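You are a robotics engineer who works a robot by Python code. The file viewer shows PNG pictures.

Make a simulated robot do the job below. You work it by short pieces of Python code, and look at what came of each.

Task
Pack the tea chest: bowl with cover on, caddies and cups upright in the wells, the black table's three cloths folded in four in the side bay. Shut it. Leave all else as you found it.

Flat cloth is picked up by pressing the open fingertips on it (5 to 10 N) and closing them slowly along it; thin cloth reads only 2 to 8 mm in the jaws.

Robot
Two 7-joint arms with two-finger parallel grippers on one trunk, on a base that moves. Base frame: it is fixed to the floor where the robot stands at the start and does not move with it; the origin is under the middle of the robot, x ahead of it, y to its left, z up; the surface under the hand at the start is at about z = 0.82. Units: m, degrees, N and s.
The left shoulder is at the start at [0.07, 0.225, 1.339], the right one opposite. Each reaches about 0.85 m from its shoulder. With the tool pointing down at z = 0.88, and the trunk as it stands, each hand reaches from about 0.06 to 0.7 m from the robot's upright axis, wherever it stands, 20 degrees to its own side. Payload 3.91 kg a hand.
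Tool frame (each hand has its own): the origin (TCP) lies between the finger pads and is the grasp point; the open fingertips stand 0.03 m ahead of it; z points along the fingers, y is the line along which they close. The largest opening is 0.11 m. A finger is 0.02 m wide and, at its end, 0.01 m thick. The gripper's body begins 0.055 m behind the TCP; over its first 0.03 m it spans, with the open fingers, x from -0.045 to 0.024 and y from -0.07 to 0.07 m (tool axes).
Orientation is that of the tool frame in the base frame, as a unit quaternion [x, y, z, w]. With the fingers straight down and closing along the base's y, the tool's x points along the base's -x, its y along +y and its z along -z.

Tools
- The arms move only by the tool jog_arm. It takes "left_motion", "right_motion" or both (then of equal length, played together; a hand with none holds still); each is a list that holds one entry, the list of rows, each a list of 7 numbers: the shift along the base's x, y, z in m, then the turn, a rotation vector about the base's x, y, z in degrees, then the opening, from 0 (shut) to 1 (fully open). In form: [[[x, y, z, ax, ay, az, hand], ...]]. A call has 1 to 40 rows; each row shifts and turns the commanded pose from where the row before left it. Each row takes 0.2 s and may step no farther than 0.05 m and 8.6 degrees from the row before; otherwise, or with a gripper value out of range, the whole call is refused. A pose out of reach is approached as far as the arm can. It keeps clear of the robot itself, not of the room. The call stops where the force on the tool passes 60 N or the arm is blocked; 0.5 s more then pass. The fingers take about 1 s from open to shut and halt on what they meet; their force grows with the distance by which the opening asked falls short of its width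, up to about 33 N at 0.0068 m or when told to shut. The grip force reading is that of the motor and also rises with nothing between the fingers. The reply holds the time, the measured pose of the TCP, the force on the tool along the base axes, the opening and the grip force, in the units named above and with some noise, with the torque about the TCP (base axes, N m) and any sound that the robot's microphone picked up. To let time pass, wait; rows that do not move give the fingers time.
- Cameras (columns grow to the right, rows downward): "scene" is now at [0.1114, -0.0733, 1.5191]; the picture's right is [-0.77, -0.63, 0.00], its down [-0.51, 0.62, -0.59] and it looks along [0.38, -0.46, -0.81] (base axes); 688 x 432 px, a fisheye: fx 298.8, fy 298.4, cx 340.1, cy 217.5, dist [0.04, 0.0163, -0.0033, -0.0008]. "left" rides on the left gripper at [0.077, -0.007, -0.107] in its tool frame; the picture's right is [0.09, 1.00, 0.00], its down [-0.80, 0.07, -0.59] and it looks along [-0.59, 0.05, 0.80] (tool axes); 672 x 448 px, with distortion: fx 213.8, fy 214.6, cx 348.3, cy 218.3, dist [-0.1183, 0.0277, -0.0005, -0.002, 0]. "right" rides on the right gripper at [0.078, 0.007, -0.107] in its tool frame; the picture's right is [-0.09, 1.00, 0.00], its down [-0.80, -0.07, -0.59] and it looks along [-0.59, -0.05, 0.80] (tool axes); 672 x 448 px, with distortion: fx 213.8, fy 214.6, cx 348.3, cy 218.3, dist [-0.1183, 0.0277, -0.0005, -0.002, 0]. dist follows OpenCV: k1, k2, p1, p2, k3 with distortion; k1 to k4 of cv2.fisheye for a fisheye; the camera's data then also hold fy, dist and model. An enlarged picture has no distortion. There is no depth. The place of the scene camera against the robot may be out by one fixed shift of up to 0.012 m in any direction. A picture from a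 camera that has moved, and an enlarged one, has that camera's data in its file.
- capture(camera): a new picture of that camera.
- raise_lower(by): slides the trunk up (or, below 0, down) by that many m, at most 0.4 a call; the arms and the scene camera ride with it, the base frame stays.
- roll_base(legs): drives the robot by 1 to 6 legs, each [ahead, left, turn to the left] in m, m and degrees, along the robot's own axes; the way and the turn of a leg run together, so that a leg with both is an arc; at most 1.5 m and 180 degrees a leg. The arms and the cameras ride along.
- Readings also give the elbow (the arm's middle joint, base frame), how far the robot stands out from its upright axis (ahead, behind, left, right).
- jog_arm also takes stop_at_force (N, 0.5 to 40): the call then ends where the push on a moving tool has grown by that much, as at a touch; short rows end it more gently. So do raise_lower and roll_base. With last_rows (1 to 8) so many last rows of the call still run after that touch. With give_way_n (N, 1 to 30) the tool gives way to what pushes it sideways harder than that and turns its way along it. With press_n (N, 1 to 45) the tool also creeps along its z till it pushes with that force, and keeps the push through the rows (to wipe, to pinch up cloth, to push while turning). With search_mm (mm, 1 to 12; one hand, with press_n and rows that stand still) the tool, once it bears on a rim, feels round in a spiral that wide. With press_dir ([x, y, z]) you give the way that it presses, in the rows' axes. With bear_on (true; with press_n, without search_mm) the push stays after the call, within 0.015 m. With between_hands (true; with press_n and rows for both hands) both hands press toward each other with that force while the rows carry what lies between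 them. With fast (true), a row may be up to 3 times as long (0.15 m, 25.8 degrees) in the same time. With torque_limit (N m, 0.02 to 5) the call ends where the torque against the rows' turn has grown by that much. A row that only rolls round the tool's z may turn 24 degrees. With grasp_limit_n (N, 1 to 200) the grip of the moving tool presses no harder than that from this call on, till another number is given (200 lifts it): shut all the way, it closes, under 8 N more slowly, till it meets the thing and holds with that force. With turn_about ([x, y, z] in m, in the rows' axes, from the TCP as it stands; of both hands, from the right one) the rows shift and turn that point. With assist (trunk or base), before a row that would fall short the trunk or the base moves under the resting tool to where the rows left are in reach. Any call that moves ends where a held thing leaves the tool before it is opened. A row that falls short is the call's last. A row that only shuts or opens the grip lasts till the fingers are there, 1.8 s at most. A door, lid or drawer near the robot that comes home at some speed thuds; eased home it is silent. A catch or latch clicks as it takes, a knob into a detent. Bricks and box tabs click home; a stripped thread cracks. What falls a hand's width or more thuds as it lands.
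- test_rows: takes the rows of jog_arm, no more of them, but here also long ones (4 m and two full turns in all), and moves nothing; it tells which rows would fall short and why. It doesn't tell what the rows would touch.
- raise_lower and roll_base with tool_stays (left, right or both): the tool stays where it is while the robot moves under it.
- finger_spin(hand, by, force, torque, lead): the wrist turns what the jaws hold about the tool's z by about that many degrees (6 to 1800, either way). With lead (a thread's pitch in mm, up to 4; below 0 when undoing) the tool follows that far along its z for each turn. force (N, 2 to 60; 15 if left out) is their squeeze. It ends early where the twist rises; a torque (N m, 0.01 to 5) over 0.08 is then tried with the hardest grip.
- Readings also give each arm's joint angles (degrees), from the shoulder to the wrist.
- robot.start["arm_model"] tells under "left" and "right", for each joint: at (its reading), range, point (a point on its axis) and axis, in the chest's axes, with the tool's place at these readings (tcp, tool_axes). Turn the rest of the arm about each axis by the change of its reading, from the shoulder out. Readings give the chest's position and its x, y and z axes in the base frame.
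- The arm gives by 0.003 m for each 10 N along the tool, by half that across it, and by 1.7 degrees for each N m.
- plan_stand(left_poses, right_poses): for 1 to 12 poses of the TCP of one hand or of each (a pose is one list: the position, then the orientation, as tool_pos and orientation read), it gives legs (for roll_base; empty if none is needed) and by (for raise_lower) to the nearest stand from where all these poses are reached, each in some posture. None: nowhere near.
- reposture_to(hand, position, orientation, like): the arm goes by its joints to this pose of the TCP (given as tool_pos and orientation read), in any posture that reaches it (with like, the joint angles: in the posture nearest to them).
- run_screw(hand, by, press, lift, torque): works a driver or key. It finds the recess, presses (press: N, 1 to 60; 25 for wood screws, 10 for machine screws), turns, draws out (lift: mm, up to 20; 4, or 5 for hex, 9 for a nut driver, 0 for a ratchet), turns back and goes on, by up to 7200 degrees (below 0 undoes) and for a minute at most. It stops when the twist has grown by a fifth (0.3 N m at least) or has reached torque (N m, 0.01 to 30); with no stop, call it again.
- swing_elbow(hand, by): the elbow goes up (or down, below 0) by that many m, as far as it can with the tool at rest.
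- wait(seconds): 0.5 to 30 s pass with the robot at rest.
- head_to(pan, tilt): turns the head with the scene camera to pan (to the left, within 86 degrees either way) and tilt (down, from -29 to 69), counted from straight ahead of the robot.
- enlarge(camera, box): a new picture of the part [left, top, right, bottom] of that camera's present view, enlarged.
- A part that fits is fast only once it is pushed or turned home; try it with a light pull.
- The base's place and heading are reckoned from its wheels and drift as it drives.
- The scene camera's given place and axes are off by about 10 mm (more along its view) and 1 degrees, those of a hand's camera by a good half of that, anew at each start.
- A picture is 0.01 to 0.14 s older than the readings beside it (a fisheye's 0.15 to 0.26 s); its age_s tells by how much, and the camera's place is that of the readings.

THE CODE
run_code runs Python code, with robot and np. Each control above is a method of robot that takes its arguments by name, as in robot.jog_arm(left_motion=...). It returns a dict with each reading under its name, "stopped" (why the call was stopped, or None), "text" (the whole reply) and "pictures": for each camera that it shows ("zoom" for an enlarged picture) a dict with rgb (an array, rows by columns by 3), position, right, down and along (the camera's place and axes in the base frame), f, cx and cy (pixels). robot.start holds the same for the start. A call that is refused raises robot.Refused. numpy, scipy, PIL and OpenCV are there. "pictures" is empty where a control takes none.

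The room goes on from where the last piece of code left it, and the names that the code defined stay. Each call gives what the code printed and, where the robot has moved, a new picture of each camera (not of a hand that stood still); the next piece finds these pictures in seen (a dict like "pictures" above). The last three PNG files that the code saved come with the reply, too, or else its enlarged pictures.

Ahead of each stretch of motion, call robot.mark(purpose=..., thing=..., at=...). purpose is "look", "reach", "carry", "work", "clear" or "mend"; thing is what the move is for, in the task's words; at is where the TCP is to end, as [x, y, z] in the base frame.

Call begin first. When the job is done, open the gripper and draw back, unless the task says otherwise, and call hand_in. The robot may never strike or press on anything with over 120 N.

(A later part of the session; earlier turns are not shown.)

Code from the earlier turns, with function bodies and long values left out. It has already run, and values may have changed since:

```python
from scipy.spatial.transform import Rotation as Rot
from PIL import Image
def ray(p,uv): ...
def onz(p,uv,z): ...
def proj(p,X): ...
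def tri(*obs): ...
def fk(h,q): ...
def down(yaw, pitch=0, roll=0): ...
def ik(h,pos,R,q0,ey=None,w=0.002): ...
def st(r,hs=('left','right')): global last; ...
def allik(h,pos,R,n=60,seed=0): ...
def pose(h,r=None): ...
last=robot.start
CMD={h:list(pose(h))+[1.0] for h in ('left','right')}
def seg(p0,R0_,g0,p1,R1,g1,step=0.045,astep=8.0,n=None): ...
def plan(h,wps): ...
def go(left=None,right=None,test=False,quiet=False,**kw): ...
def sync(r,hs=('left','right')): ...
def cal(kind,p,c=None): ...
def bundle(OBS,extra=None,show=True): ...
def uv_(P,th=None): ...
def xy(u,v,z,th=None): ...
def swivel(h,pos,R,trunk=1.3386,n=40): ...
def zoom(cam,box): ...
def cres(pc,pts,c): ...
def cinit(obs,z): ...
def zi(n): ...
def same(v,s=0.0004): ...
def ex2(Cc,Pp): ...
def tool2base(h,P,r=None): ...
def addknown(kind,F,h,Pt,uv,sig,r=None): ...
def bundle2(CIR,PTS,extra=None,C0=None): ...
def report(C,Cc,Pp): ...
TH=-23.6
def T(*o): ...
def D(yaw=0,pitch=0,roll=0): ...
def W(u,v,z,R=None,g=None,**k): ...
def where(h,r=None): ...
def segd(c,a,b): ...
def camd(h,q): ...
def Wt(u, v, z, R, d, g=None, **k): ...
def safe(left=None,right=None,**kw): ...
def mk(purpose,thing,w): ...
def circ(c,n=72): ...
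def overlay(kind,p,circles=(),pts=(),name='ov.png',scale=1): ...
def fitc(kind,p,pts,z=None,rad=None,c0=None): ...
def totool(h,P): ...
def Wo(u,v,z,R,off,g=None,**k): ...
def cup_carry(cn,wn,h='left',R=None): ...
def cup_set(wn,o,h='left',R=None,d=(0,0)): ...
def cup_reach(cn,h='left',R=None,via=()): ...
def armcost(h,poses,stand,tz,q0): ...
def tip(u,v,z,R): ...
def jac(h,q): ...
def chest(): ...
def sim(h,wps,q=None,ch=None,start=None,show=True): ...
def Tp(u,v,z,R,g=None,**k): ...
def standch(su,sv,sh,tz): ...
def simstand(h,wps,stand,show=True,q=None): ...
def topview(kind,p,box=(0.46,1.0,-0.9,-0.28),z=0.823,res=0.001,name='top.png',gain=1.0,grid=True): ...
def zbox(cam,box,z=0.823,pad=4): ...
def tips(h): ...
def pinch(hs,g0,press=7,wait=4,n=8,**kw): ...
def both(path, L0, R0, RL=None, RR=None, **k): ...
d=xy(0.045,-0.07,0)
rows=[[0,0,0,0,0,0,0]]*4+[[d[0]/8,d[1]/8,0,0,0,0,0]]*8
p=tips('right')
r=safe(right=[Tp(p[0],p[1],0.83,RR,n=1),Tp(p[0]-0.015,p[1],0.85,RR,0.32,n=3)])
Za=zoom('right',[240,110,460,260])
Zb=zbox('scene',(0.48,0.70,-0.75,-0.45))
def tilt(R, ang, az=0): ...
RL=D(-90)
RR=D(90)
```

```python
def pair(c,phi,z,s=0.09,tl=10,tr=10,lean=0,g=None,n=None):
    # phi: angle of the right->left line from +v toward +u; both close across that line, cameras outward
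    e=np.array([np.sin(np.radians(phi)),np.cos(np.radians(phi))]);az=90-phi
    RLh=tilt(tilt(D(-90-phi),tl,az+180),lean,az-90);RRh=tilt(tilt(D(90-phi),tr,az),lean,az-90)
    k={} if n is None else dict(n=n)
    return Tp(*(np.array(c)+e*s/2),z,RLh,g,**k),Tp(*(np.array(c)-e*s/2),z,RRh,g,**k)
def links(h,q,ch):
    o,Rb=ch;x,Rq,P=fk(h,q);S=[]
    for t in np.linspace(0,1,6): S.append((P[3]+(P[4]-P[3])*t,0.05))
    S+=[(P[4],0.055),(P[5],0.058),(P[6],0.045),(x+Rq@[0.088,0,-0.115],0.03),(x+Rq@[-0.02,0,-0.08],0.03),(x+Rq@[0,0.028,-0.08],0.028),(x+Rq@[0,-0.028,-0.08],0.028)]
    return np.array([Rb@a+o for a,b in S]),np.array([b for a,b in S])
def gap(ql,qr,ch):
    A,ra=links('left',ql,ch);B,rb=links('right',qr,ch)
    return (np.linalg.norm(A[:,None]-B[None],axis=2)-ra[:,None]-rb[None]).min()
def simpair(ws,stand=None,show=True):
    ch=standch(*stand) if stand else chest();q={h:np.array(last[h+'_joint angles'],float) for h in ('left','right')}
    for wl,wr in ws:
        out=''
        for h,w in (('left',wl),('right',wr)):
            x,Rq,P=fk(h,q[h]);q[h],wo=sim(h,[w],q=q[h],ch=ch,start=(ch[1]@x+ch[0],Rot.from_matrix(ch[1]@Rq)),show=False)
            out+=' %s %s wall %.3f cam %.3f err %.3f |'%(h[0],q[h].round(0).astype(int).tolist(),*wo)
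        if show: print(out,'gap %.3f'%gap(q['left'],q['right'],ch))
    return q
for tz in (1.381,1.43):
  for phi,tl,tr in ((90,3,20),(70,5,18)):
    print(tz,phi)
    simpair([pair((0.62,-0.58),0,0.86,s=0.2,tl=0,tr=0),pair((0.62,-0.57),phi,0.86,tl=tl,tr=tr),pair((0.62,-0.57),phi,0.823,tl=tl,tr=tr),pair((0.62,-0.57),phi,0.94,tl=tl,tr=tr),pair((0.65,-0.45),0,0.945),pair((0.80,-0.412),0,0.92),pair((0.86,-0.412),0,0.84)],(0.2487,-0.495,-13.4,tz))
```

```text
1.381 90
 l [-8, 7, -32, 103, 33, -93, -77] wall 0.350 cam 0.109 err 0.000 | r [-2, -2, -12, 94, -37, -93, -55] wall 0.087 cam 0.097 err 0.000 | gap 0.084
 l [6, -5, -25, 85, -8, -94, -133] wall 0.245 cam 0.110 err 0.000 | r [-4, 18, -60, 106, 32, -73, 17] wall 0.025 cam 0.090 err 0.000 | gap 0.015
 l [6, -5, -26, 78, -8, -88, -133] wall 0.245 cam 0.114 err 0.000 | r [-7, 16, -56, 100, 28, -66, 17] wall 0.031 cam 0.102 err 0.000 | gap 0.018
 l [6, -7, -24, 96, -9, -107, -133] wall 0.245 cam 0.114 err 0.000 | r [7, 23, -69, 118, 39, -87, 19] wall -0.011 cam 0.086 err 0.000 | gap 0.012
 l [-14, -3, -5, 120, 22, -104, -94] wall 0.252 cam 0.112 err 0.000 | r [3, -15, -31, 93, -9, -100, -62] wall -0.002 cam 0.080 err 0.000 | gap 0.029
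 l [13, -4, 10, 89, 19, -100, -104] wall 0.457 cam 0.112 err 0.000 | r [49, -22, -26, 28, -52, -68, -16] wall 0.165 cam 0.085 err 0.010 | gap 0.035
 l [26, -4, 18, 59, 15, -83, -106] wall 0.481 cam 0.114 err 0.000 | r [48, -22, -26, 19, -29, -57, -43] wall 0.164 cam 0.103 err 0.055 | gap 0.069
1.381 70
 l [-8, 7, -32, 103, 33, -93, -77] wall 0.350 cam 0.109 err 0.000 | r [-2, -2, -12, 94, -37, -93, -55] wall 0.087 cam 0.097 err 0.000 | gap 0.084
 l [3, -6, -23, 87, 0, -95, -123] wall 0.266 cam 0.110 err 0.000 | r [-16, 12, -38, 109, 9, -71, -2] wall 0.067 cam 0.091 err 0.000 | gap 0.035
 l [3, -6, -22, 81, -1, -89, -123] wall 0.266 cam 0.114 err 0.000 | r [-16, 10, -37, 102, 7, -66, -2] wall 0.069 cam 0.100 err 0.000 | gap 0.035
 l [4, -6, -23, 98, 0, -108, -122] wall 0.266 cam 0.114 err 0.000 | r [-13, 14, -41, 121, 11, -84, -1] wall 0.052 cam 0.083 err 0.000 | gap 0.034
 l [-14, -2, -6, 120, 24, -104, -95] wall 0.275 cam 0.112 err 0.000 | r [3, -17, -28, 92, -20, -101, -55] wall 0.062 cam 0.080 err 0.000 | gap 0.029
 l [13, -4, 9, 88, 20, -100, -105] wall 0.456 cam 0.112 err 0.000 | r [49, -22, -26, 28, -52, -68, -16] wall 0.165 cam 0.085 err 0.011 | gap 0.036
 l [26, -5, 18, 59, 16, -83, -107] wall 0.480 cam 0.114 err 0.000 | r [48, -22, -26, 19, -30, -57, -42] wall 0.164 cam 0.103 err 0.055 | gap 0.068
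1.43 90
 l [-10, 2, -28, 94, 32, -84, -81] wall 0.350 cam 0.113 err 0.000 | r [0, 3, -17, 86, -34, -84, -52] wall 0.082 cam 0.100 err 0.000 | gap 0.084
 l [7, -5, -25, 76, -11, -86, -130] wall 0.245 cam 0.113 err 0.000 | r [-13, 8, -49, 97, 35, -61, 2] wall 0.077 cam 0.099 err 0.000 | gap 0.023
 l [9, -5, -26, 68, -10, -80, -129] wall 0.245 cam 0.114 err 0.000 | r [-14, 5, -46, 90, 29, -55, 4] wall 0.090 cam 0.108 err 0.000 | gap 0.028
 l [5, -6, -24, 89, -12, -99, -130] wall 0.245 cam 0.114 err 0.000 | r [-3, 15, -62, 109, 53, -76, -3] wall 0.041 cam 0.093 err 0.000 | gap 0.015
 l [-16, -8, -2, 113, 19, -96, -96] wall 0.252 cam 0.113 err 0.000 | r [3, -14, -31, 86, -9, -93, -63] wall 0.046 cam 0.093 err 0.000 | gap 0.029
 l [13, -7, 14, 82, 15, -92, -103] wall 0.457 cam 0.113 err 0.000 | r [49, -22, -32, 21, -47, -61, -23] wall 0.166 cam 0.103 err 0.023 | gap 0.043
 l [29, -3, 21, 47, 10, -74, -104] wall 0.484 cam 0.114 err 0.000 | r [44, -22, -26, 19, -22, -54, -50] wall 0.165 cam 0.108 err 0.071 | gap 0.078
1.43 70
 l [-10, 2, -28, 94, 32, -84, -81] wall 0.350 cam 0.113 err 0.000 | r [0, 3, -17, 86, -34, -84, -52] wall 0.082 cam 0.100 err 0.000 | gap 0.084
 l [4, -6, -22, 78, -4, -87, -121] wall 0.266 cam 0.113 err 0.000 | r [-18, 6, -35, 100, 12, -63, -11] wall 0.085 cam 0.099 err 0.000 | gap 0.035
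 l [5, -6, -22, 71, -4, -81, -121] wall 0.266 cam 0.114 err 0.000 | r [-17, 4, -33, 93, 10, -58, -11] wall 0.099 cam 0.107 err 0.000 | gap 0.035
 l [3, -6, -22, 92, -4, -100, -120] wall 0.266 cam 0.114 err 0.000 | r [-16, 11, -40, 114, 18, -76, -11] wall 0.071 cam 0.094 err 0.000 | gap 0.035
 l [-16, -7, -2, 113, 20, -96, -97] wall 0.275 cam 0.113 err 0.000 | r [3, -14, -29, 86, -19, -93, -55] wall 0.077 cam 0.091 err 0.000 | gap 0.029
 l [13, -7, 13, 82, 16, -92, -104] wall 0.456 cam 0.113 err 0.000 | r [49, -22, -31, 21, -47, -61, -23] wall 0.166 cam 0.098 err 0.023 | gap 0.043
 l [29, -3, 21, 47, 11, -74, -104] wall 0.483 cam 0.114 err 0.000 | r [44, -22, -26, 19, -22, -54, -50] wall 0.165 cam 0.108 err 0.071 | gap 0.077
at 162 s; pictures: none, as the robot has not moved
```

```python
sync(last)
pl=np.array([0.589,-0.5045]);pr=np.array([0.629,-0.679]);ni=np.array([0.33,0.94]);RLp=D(-63);RRp=D(71);g0=0.265
Lw=[Tp(0.595,-0.46,0.875,D(-85),g0,n=3),Tp(*pl,0.85,RLp,n=3),Tp(*pl,0.835,RLp,n=4),Tp(*pl,0.8255,RLp,n=2)]
Rw=[Tp(*(pr-0.026*ni),0.838,RRp,g0,n=3),Tp(*(pr-0.022*ni),0.8245,RRp,n=3),Tp(*(pr+0.008*ni),0.8245,RRp,n=4),Tp(*pr,0.8245,RRp,n=2)]
mk('mend','grey cloth',Lw[-1])
r=safe(left=Lw,right=Rw)
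print(tips('left'),tips('right'))
Za=zoom('left',[270,130,430,250]);Zb=zoom('right',[270,130,430,250])
def bright(p,name,g=1.2): Image.fromarray((255*np.clip((p['rgb']/255.)**0.7*g,0,1)).astype(np.uint8)).save(name)
bright(Za,'a.png',1.0);bright(Zb,'b.png')
```

```text
t=164.8 stopped=None
 left pos [ 0.3375 -0.6982  0.8559] F [-1.5 -0.2  0.8] w 0.0290 gf 0.1 elbow [ 0.198 -0.381  1.083] q [-10.   5. -37.  98.  41. -86. -53.]
 right pos [ 0.3046 -0.8743  0.854 ] F [ 0.6 -0.1  1.1] w 0.0307 gf 0.0 elbow [-0.038 -0.783  1.081] q [ -0.   1. -17.  88. -26. -87. -42.] | ["left joints allow a turn about the tool's z of: [300.0, -80.0]", "right joints allow a turn about the tool's z of: [190.0, -260.0]"]
[ 0.589  -0.5048  0.8259] [ 0.6291 -0.6791  0.824 ]
at 165 s; pictures: scene, right, left, a.png, b.png
```

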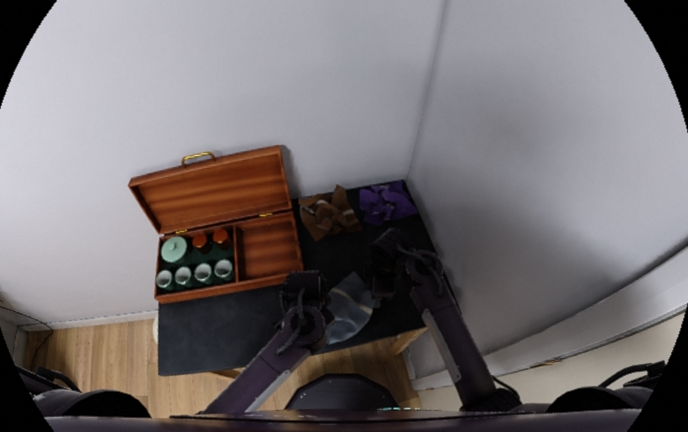

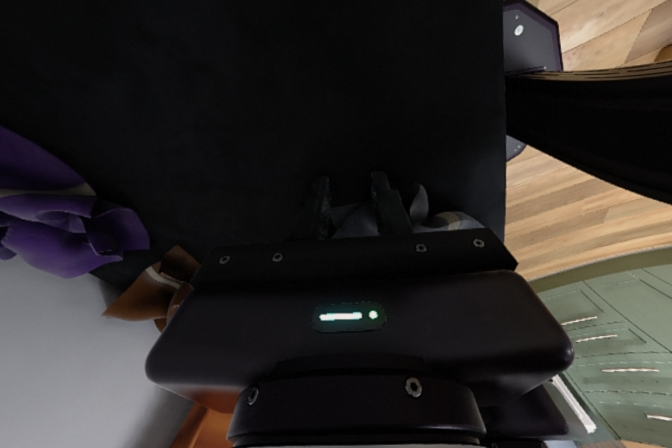

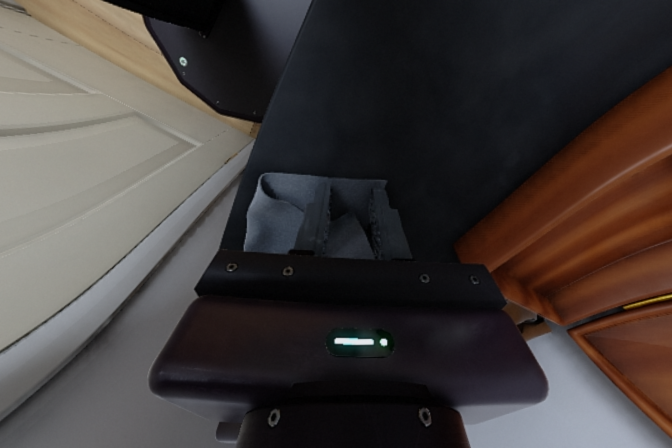

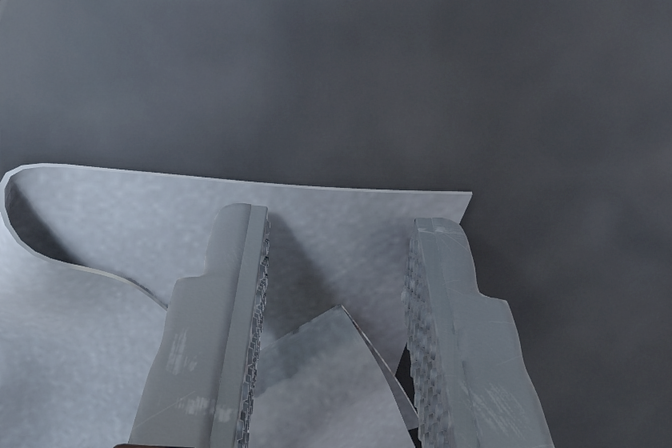

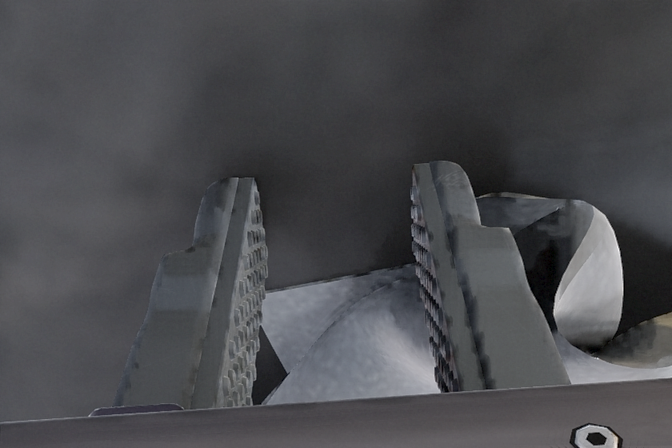

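```python
zb=cal('right',Zb);za=cal('left',Za)
print('right edge',uv_(onz(zb,[(266,291),(340,279),(410,266)],0.8225)).round(4))
print('bottom edge',uv_(onz(zb,[(260,322),(287,373)],0.8225)).round(4))
for z in (0.825,0.83): print('top layer',z,uv_(onz(zb,[(289,372),(335,318),(370,291),(408,275)],z)).round(4).tolist())
print('left corner',uv_(onz(za,[(472,193),(150,174),(410,340)],0.8225)).round(4),'TL vertex',uv_(onz(za,[(342,305)],0.828)))
Zc=zoom('right',[310,180,390,240]);bright(Zc,'a.png',1.4)
Zd=zbox('scene',(0.48,0.70,-0.75,-0.45));topview('scene',Zd,name='c.png',res=0.0004,box=(0.48,0.70,-0.75,-0.45))
```

```text
right edge [[ 0.6519 -0.6665  0.8225]
 [ 0.6354 -0.6626  0.8225]
 [ 0.6199 -0.6593  0.8225]]
bottom edge [[ 0.657  -0.6593  0.8225]
 [ 0.658  -0.6429  0.8225]]
top layer 0.825 [[0.6564, -0.6448, 0.825], [0.64, -0.6549, 0.825], [0.63, -0.6584, 0.825], [0.6208, -0.6589, 0.825]]
top layer 0.83 [[0.6545, -0.6485, 0.83], [0.6387, -0.6582, 0.83], [0.629, -0.6616, 0.83], [0.6201, -0.6621, 0.83]]
left corner [[ 0.6064 -0.4804  0.8225]
 [ 0.5477 -0.5116  0.8225]
 [ 0.6178 -0.5187  0.8225]] TL vertex [[ 0.5965 -0.5154  0.828 ]]
at 165 s; pictures: a.png, c.png
```

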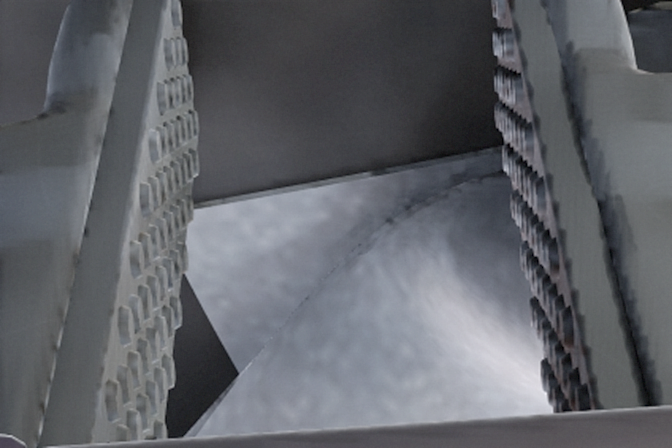

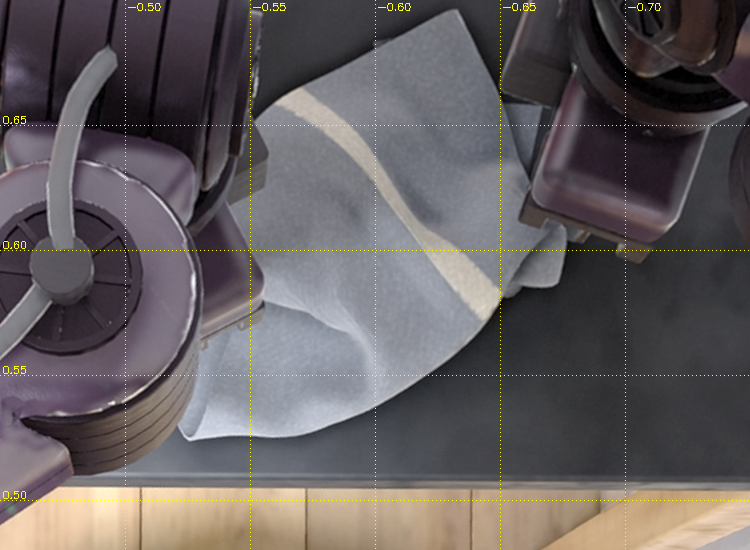

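```python
sync(last)
cn=np.array([0.6575,-0.668]);e1=np.array([-0.974,0.225]);e2=np.array([0.225,0.974])
RRp=D(77);RRt=tilt(RRp,4,167)
c0=cn+0.010*e1-0.001*e2
pl2=pl+0.004*np.array([-0.456,0.89])
r=safe(left=[Tp(*pl2,0.8255,RLp,n=2)],right=[Tp(0.64,-0.68,0.835,RRp,0.1,n=2),Tp(*c0,0.838,RRt,0.0,n=2),Tp(*c0,0.8245,RRt,n=3)],quiet=True)
d=xy(*(0.0225*e1),0)
rows=[[0,0,0,0,0,0,0]]*4+[[d[0]/4,d[1]/4,0.0016/4,0,0,0,0.41*(i+1)/4] for i in range(4)]+[[0,0,0,0,0,0,0.41]]
r=robot.jog_arm(right_motion=[rows],press_n=6);st(r,['right']);sync(r,['right']);CMD['right'][2]=0.41;print(tips('right'))
Zb=zoom('right',[270,130,430,250]);bright(Zb,'b.png',1.4)
```

```text
t=168.4 stopped=None
 right pos [ 0.3105 -0.8571  0.8531] F [ 2.6 -2.   5.2] w 0.0455 gf 0.4 elbow [-0.023 -0.778  1.082] q [  2.  -2. -17.  85. -29. -90. -44.] | ["right joints allow a turn about the tool's z of: [200.0, -180.0]"]
[ 0.626  -0.6607  0.8232]
at 169 s; pictures: scene, right, left, b.png
```

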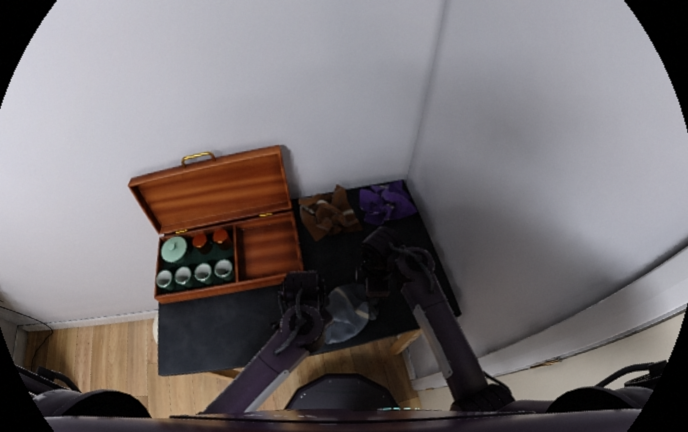

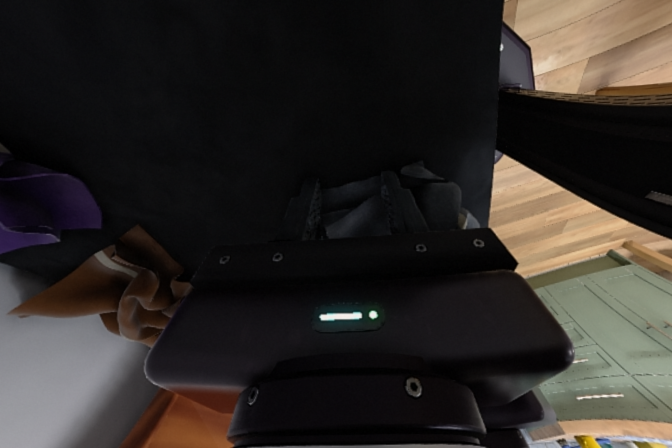

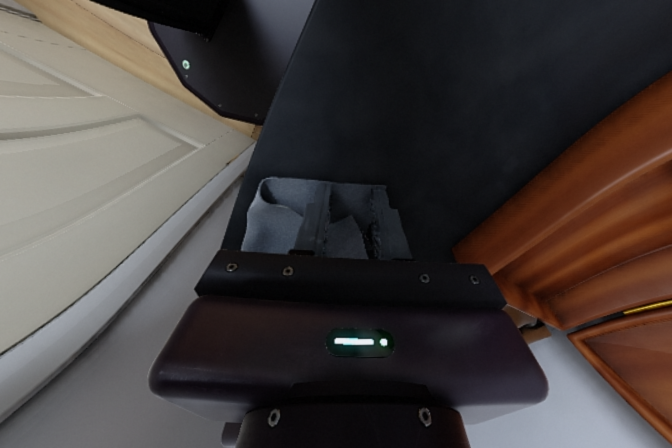

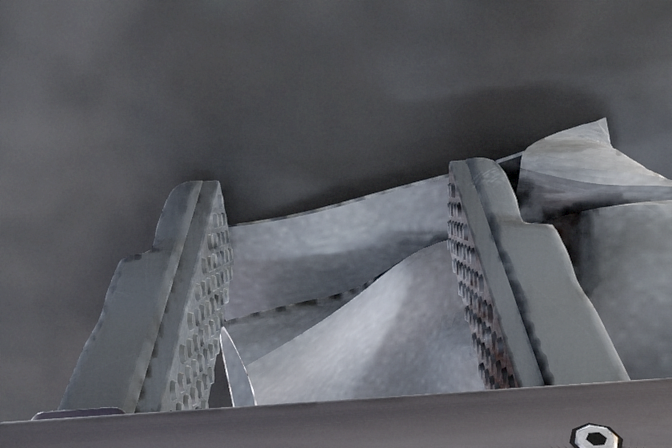

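```python
RRp=D(87);c1=np.array([0.634,-0.666])
rows,end=plan('right',[Tp(0.630,-0.6668,0.8228,tilt(RRp,4,177),0.36,n=2),Tp(*c1,0.8224,tilt(RRp,4,177),0.26,n=2),Tp(*c1,0.8215,RRp,0.26,n=2)])
r=robot.jog_arm(right_motion=[rows],press_n=5);st(r,['right']);sync(r,['right']);CMD['right'][2]=0.26;print(tips('right'))
Zb=zoom('right',[270,130,430,250]);bright(Zb,'b.png',1.4)
Za=zoom('left',[270,130,430,250]);bright(Za,'a.png',1.0)
```

```text
t=170.1 stopped=None
 right pos [ 0.314  -0.8637  0.8516] F [-0.1 -0.5  2.5] w 0.0283 gf 0.1 elbow [-0.027 -0.791  1.082] q [  2.   1. -19.  85. -33. -87. -49.] | ["right joints allow a turn about the tool's z of: [190.0, -240.0]"]
[ 0.6332 -0.6658  0.8216]
at 170 s; pictures: scene, right, b.png, a.png
```

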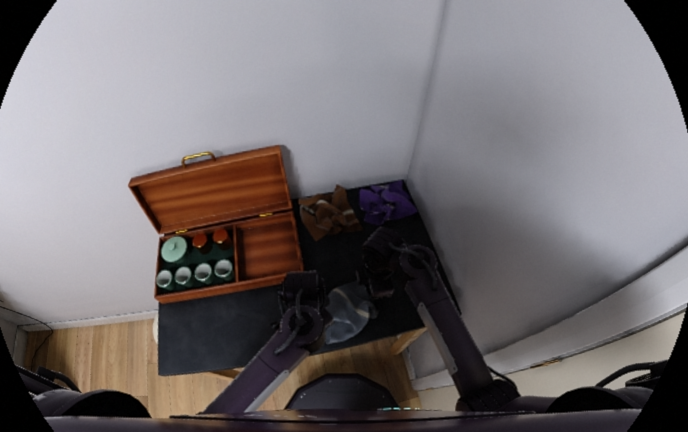

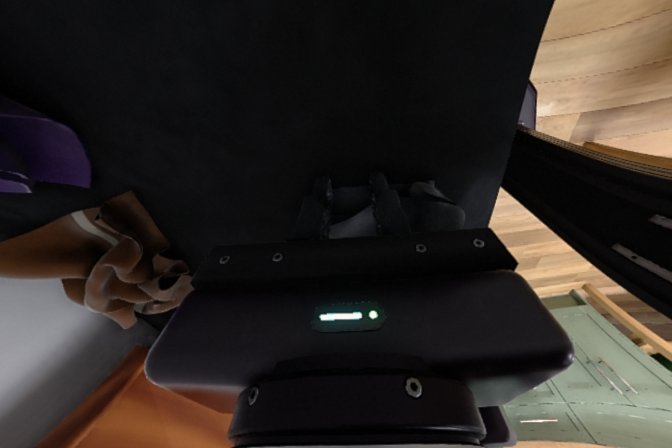

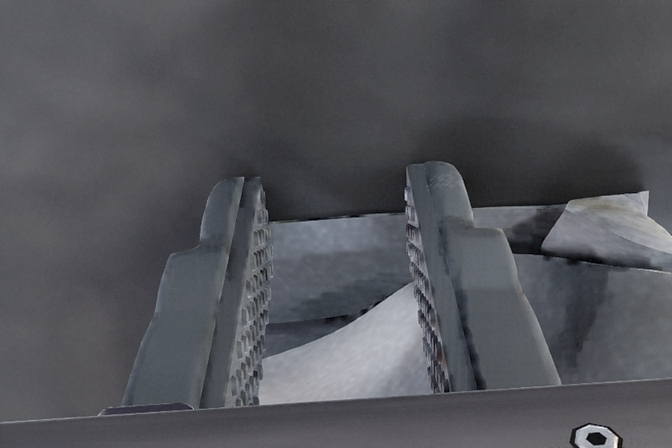

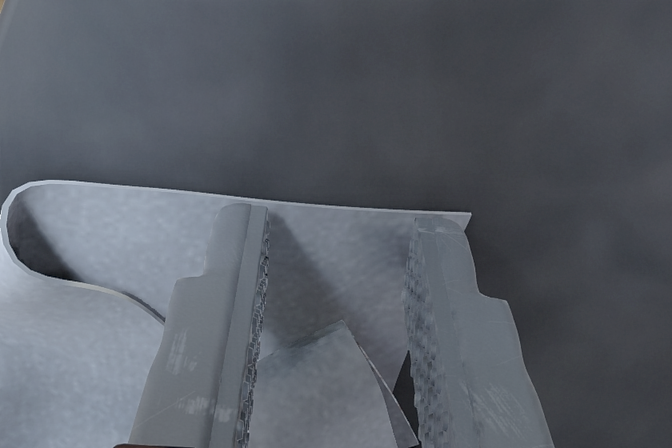

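```python
def pinch(hs,press=7,wait=4,**kw):
    a={}
    n=max(int(np.ceil((CMD[h][2]*0.11-0.015)/0.0065)) for h in hs)
    for h in hs:
        g0=CMD[h][2];gs=np.linspace(g0,0.015/0.11,n+1)[1:]
        a[h+'_motion']=[[[0,0,0,0,0,0,g0]]*wait+[[0,0,0,0,0,0,float(g)] for g in gs]+[[0,0,0,0,0,0,0]]*4]
    r=robot.jog_arm(**a,press_n=press,**kw);st(r,hs);sync(r,hs)
    for h in hs: CMD[h][2]=0.0;print(h,'tips',tips(h))
    return r
r=pinch(('left','right'))
Zb=zoom('right',[270,130,430,250]);bright(Zb,'b.png',1.4)
Za=zoom('left',[270,130,430,250]);bright(Za,'a.png',1.0)
```

```text
t=174.7 stopped=None
 left pos [ 0.3384 -0.6947  0.8515] F [-1.9  0.5  6.8] w 0.0000 gf 25.6 elbow [ 0.193 -0.382  1.083] q [-11.   4. -36.  98.  40. -86. -54.]
 right pos [ 0.3142 -0.8633  0.8515] F [ 1.6 -1.5  6.7] w 0.0000 gf 25.8 elbow [-0.027 -0.792  1.082] q [  3.   1. -19.  85. -33. -87. -49.] | ["left joints allow a turn about the tool's z of: [300.0, -80.0]", "right joints allow a turn about the tool's z of: [190.0, -240.0]"]
left tips [ 0.5881 -0.5012  0.8215]
right tips [ 0.6333 -0.6654  0.8215]
at 175 s; pictures: scene, right, left, b.png, a.png
```

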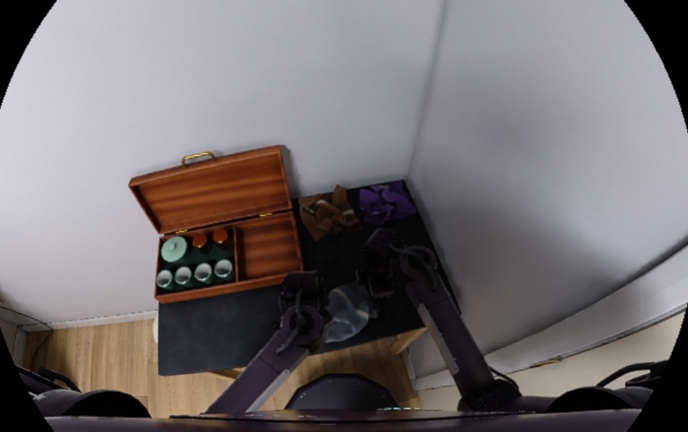

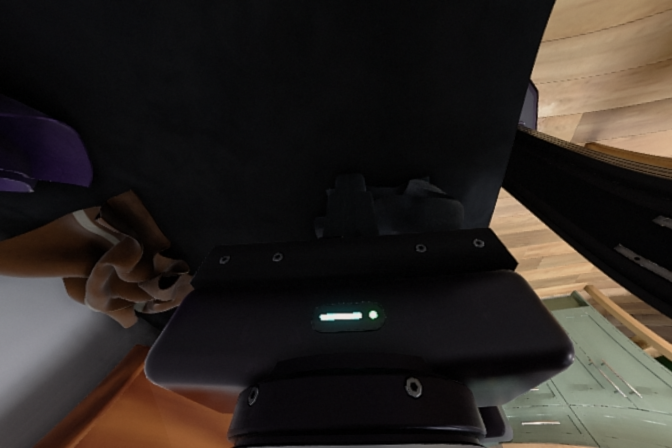

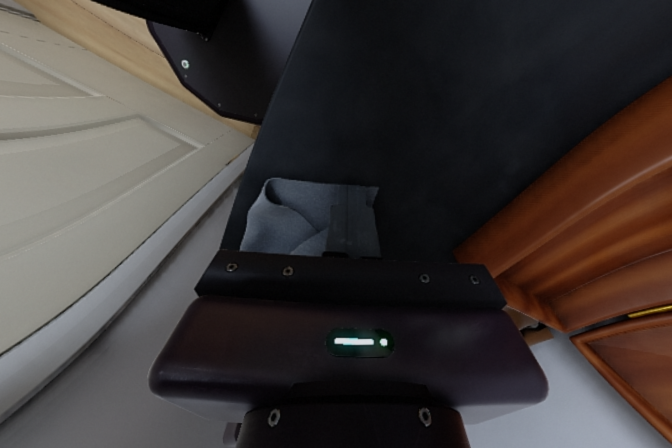

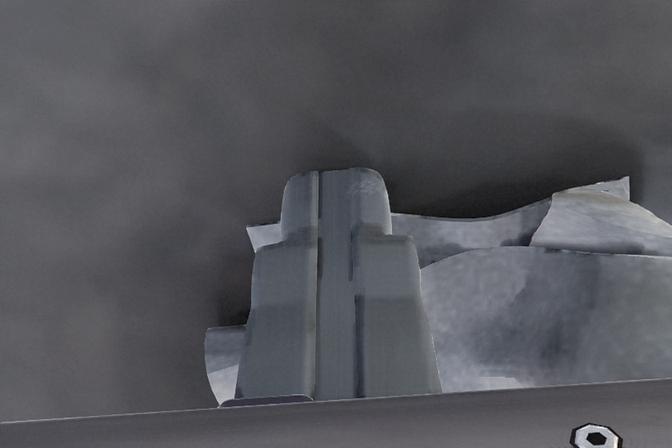

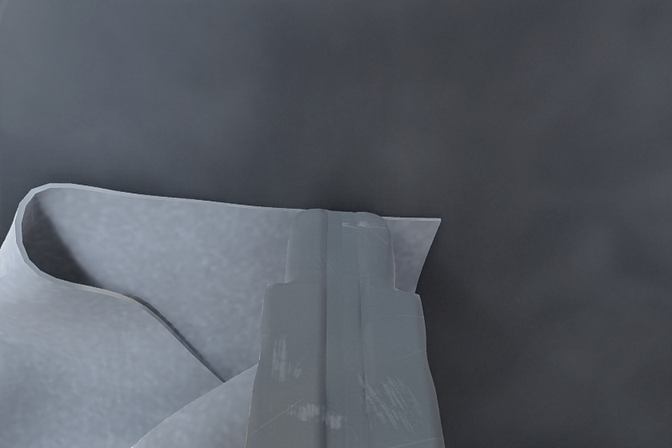

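```python
zb=cal('right',Zb);za=cal('left',Za)
cr=uv_(onz(zb,[(247,228)],0.8225))[0][:2];cl=uv_(onz(za,[(440,219),(130,197)],0.8225))[:,:2];print(cr,cl)
el=cl[1]-cl[0];el/=np.linalg.norm(el);nl=np.array([-el[1],el[0]]);print(el,nl)
pl=cl[0]+0.034*el+0.0085*nl;yl=np.degrees(np.arctan2(-el[1],-el[0]))-90;RLp=D(yl);print(pl,yl)
dg=np.array([np.cos(np.radians(132)),np.sin(np.radians(132))]);RRp=D(42);RRt=tilt(RRp,4,132)
c0=cr+0.0115*dg
L=tips('left');R_=tips('right')
mk('mend','grey cloth',Tp(*c0,0.822,RRt))
r=safe(left=[Tp(L[0],L[1],0.828,RLp,n=1),Tp(*pl,0.829,RLp,0.41,n=4),Tp(*pl,0.8255,RLp,n=3)],right=[Tp(R_[0],R_[1],0.827,D(87),n=1),Tp(*c0,0.829,RRt,0.0,n=6),Tp(*c0,0.8245,RRt,n=1)],quiet=True)
d=xy(*(0.033*dg),0)
rows=[[0,0,0,0,0,0,0]]*4+[[d[0]/5,d[1]/5,0.0023/5,0,0,0,0.6*(i+1)/5] for i in range(5)]+[[0,0,0,0,0,0,0.6]]
r=robot.jog_arm(right_motion=[rows],press_n=6);st(r,['right']);sync(r,['right']);CMD['right'][2]=0.6;print(tips('right'))
Zb=zoom('right',[260,120,440,255]);bright(Zb,'b.png',1.4)
Za=zoom('left',[270,130,430,250]);bright(Za,'a.png',1.0)
```

```text
[ 0.6523 -0.6647] [[ 0.6017 -0.4837]
 [ 0.5453 -0.5128]]
[-0.8884 -0.459 ] [ 0.459  -0.8884]
[ 0.5754 -0.5068] -62.67467917988528
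t=179.1 stopped=None
 right pos [ 0.3183 -0.8303  0.8543] F [ 1.8 -2.   1.1] w 0.0663 gf 0.0 elbow [-0.028 -0.762  1.082] q [ -1.  -3. -22.  87. -12. -89. -22.] | ["right joints allow a turn about the tool's z of: [140.0, -290.0]"]
[ 0.6227 -0.6319  0.8244]
at 179 s; pictures: scene, right, left, b.png, a.png
```

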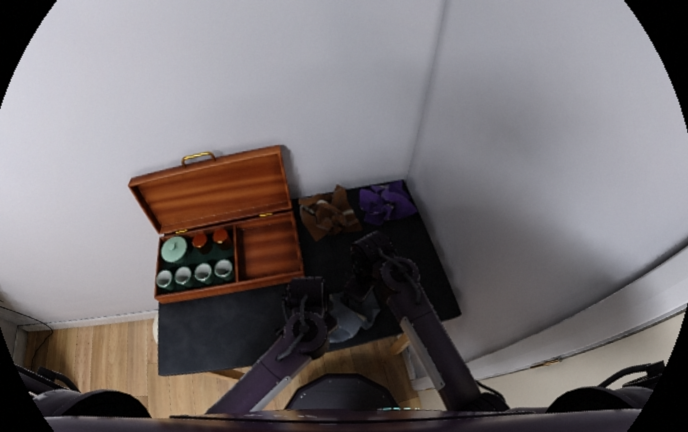

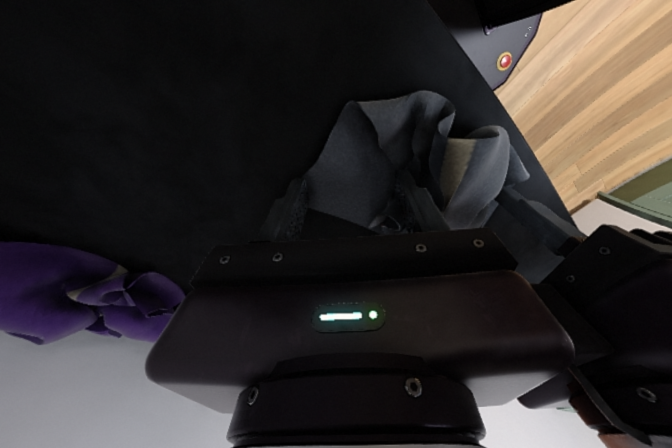

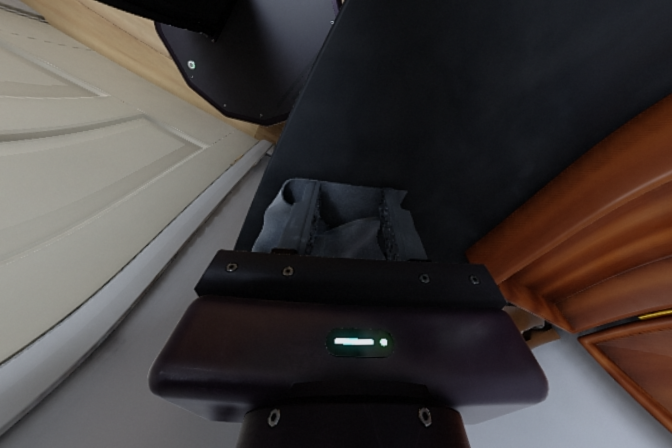

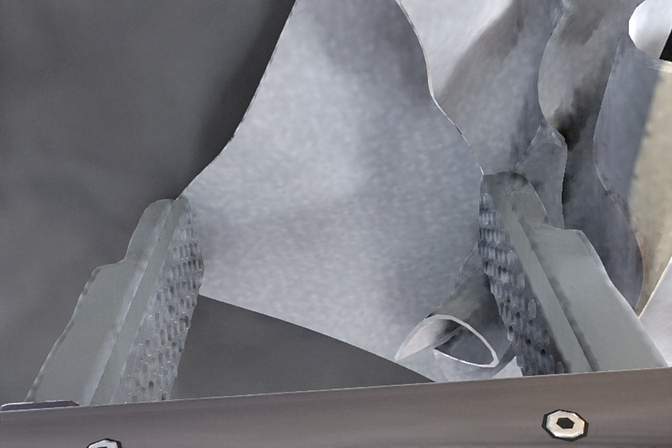

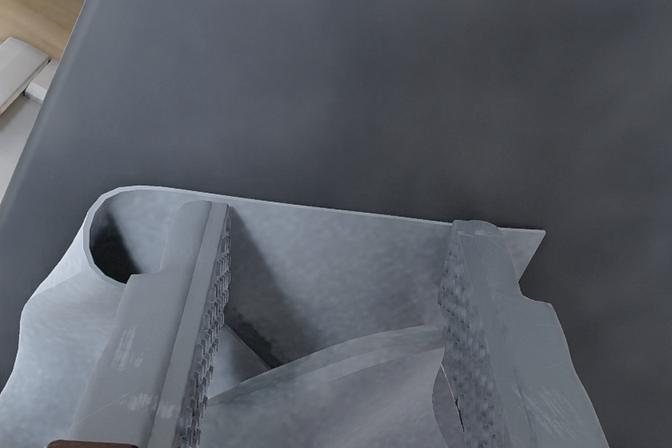

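```python
far=tips('right')[:2]-0.038*dg;c1=far+0.028*dg
rows,end=plan('right',[Tp(*c1,0.8232,RRt,0.42,n=3),Tp(*c1,0.8218,RRp,0.42,n=1)])
pl=pl-0.003*nl-0.005*el
rl,endl=plan('left',[Tp(*pl,0.8255,RLp,0.42,n=4)])
r=robot.jog_arm(right_motion=[rows],left_motion=[rl]);sync(r);last=r;CMD['right'][2]=CMD['left'][2]=0.42;print(tips('left'),tips('right'))
def pinch(hs,press=7,wait=4,step=0.0048,**kw):
    a={}
    n=max(int(np.ceil((CMD[h][2]*0.11-0.012)/step)) for h in hs)
    for h in hs:
        g0=CMD[h][2];gs=np.linspace(g0,0.0125/0.11,n+1)[1:]
        a[h+'_motion']=[[[0,0,0,0,0,0,g0]]*wait+[[0,0,0,0,0,0,float(g)] for g in gs]+[[0,0,0,0,0,0,0]]*4]
    r=robot.jog_arm(**a,press_n=press,**kw);st(r,hs);sync(r,hs)
    for h in hs: CMD[h][2]=0.0;print(h,'tips',tips(h))
    return r
r=pinch(('left','right'))
Zb=zoom('right',[270,130,430,250]);bright(Zb,'b.png',1.4)
Za=zoom('left',[270,130,430,250]);bright(Za,'a.png',1.0)
```

```text
[ 0.5773 -0.5021  0.8232] [ 0.629  -0.6396  0.8218]
t=190.3 stopped=None
 left pos [ 0.3291 -0.6918  0.8516] F [0.4 1.  6.7] w 0.0027 gf 6.6 elbow [ 0.191 -0.375  1.084] q [-12.   5. -37.  99.  41. -85. -52.]
 right pos [ 0.321  -0.8376  0.8514] F [0.3 1.  6.6] w 0.0030 gf 5.4 elbow [-0.033 -0.779  1.081] q [  0.   0. -26.  87. -10. -87. -20.] | ["left joints allow a turn about the tool's z of: [300.0, -80.0]", "right joints allow a turn about the tool's z of: [130.0, -290.0]"]
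left tips [ 0.5786 -0.5023  0.8216]
right tips [ 0.6295 -0.639   0.8214]
at 190 s; pictures: scene, right, left, b.png, a.png
```

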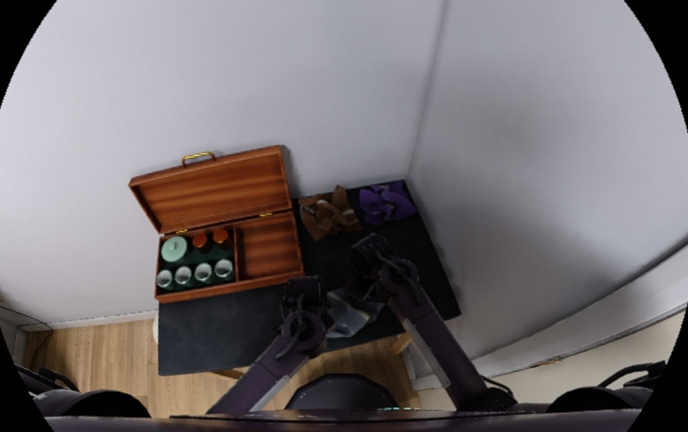

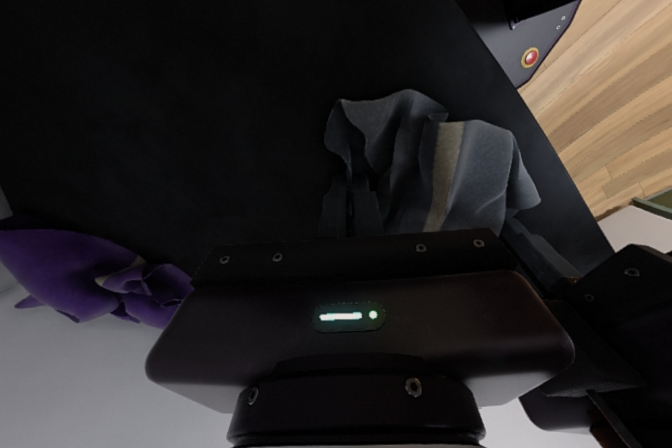

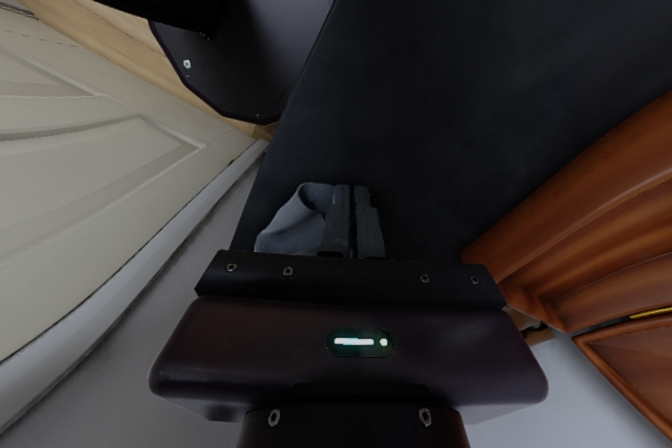

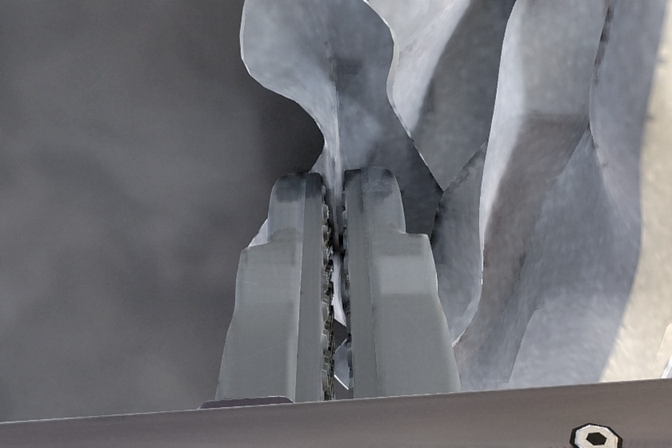

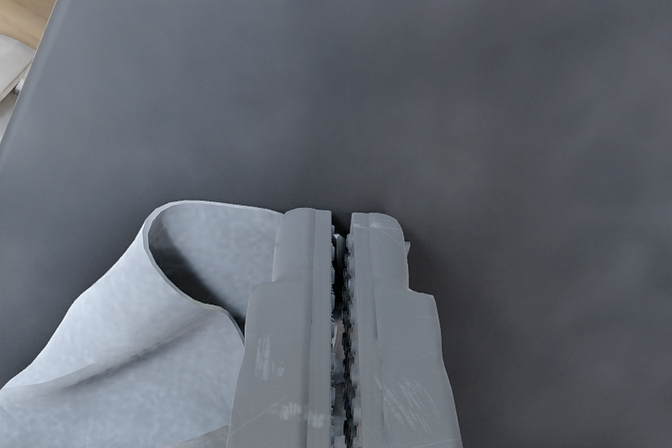

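```python
PH=-25;ee=np.array([np.sin(np.radians(PH)),np.cos(np.radians(PH))]);nn=np.array([np.cos(np.radians(PH)),-np.sin(np.radians(PH))])
cc0=np.array([0.635,-0.585]);RLd=D(-65);RRd=D(70)
def two(s,z,sp=0.205,lean=0,n=None,lat=0):
    c=cc0+s*nn+lat*ee;k={} if n is None else dict(n=n)
    return Tp(*(c+ee*sp/2),z,tilt(RLd,lean,-12),**k),Tp(*(c-ee*sp/2),z,tilt(RRd,lean,8),**k)
L=tips('left');R_=tips('right')
ws=[(dict(n=4),dict(n=4)),(Tp(L[0],L[1],0.845,RLp,n=2),Tp(R_[0],R_[1],0.845,RRp,n=2)),two(0.01,0.90,0.18,3,4),two(0.05,0.98,0.2,12,4),two(0.068,1.05,0.205,20,4)]
simpair(ws[1:]+[two(-0.07,0.91),two(0.02,0.83)])
mk('mend','grey cloth',ws[-1][0])
r=safe(left=[w[0] for w in ws],right=[w[1] for w in ws])
print(tips('left'),tips('right'))
Zs=zoom('scene',[250,190,430,350])
```

```text
l [-9, 8, -41, 102, 42, -90, -50] wall 0.328 cam 0.094 err 0.000 | r [0, 0, -24, 90, -11, -90, -20] wall 0.103 cam 0.078 err 0.000 | gap 0.030
 l [-3, 14, -44, 110, 42, -98, -48] wall 0.329 cam 0.082 err 0.000 | r [7, -5, -15, 90, -25, -96, -43] wall 0.105 cam 0.078 err 0.000 | gap 0.068
 l [1, 24, -44, 124, 42, -103, -44] wall 0.339 cam 0.072 err 0.000 | r [10, -8, -14, 98, -26, -98, -43] wall 0.110 cam 0.084 err 0.000 | gap 0.098
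 l [7, 31, -46, 134, 40, -106, -38] wall 0.370 cam 0.061 err 0.000 | r [12, -10, -14, 105, -26, -101, -44] wall 0.114 cam 0.082 err 0.000 | gap 0.113
 l [-3, 18, -57, 116, 41, -102, -33] wall 0.308 cam 0.059 err 0.000 | r [-4, -5, -7, 104, -28, -102, -49] wall 0.065 cam 0.082 err 0.000 | gap 0.089
 l [-9, 4, -32, 98, 36, -88, -56] wall 0.313 cam 0.069 err 0.000 | r [13, -3, -18, 73, -23, -86, -43] wall 0.069 cam 0.086 err 0.000 | gap 0.089
Traceback (most recent call last):
  File "code92", line 11, in <module>
    r=safe(left=[w[0] for w in ws],right=[w[1] for w in ws])
  File "code30", line 14, in safe
    if 'every row is in reach' not in t['text']: raise RuntimeError('not moved: '+t['text'])
                                                 ^^^^^^^^^^^^^^^^^^^^^^^^^^^^^^^^^^^^^^^^^^^
RuntimeError: not moved: left hand would fall short: row 15, 16, 17, 18 (row 15: the arm would meet the robot's body; short by 0.003 m and 0.0 degrees; another posture of the arm reaches the last pose; with assist the robot looks for a place from which the rows are in reach)
at 190 s; pictures: scene
```

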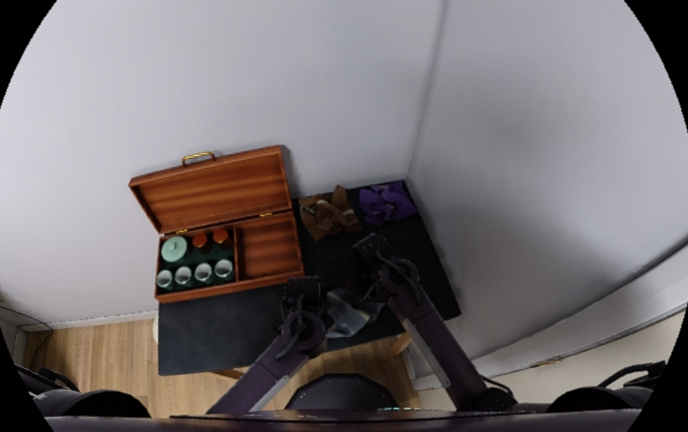

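```python
RLd=D(-70)
ws1=[(dict(n=4),dict(n=4)),(Tp(L[0],L[1],0.845,RLp,n=2),Tp(R_[0],R_[1],0.845,RRp,n=2)),two(0.0,0.885,0.18,0,4)]
r=safe(left=[w[0] for w in ws1],right=[w[1] for w in ws1])
r=robot.raise_lower(by=0.062);st(r);sync(r)
ws2=[two(0.045,0.99,0.2,9,3),two(0.068,1.05,0.205,16,4)]
simpair(ws2+[two(-0.07,0.91),two(0.02,0.83)])
r=safe(left=[w[0] for w in ws2],right=[w[1] for w in ws2])
print(tips('left'),tips('right'))
Zs=zoom('scene',[250,200,430,360])
```

```text
t=192.9 stopped=None
 left pos [ 0.3451 -0.6993  0.9111] F [-1.9  0.5 -1.7] w 0.0027 gf 6.3 elbow [ 0.236 -0.369  1.084] q [ -5.  12. -42. 107.  38. -98. -52.]
 right pos [ 0.3491 -0.8799  0.912 ] F [0.  0.4 1.4] w 0.0030 gf 4.4 elbow [ 0.006 -0.78   1.086] q [  6.  -5. -15.  88. -26. -96. -42.] | ["left joints allow a turn about the tool's z of: [180.0, -20.0]", "right joints allow a turn about the tool's z of: [30.0, -90.0]"]
t=194.3 stopped=None
 left pos [ 0.3448 -0.6997  0.9727] F [-2.   0.1 -1.6] w 0.0027 gf 6.5 elbow [ 0.236 -0.369  1.147] q [ -5.  11. -42. 107.  38. -98. -52.]
 right pos [ 0.3495 -0.8805  0.9734] F [-0.8  0.7  0.3] w 0.0030 gf 4.8 elbow [ 0.006 -0.781  1.149] q [  6.  -5. -16.  88. -24. -96. -43.] | []
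 l [-5, 18, -40, 117, 39, -96, -53] wall 0.335 cam 0.088 err 0.000 | r [10, -5, -16, 91, -24, -93, -43] wall 0.109 cam 0.086 err 0.000 | gap 0.095
 l [-2, 25, -41, 126, 39, -99, -49] wall 0.365 cam 0.082 err 0.000 | r [11, -7, -16, 98, -24, -95, -43] wall 0.114 cam 0.087 err 0.000 | gap 0.108
 l [-10, 13, -50, 106, 39, -90, -44] wall 0.308 cam 0.082 err 0.000 | r [-4, 0, -11, 95, -27, -91, -46] wall 0.065 cam 0.087 err 0.000 | gap 0.089
 l [-11, -1, -25, 87, 26, -77, -58] wall 0.313 cam 0.094 err 0.000 | r [16, -2, -23, 60, -19, -75, -43] wall 0.069 cam 0.094 err 0.000 | gap 0.089
t=197.1 stopped=None
 left pos [ 0.4067 -0.6809  1.0792] F [-0.9 -1.6 -0.4] w 0.0027 gf 6.1 elbow [ 0.29  -0.323  1.166] q [ -3.  25. -41. 127.  40. -98. -50.]
 right pos [ 0.4089 -0.8887  1.0782] F [-0.8  1.8  1. ] w 0.0030 gf 4.7 elbow [ 0.028 -0.784  1.154] q [ 10.  -7. -17.  99. -25. -95. -42.] | ["left joints allow a turn about the tool's z of: [170.0, -10.0]", "right joints allow a turn about the tool's z of: [290.0, -30.0]"]
[ 0.6534 -0.463   1.0504] [ 0.7388 -0.6495  1.0494]
at 197 s; pictures: scene, right, left, 362_zoom.png
```

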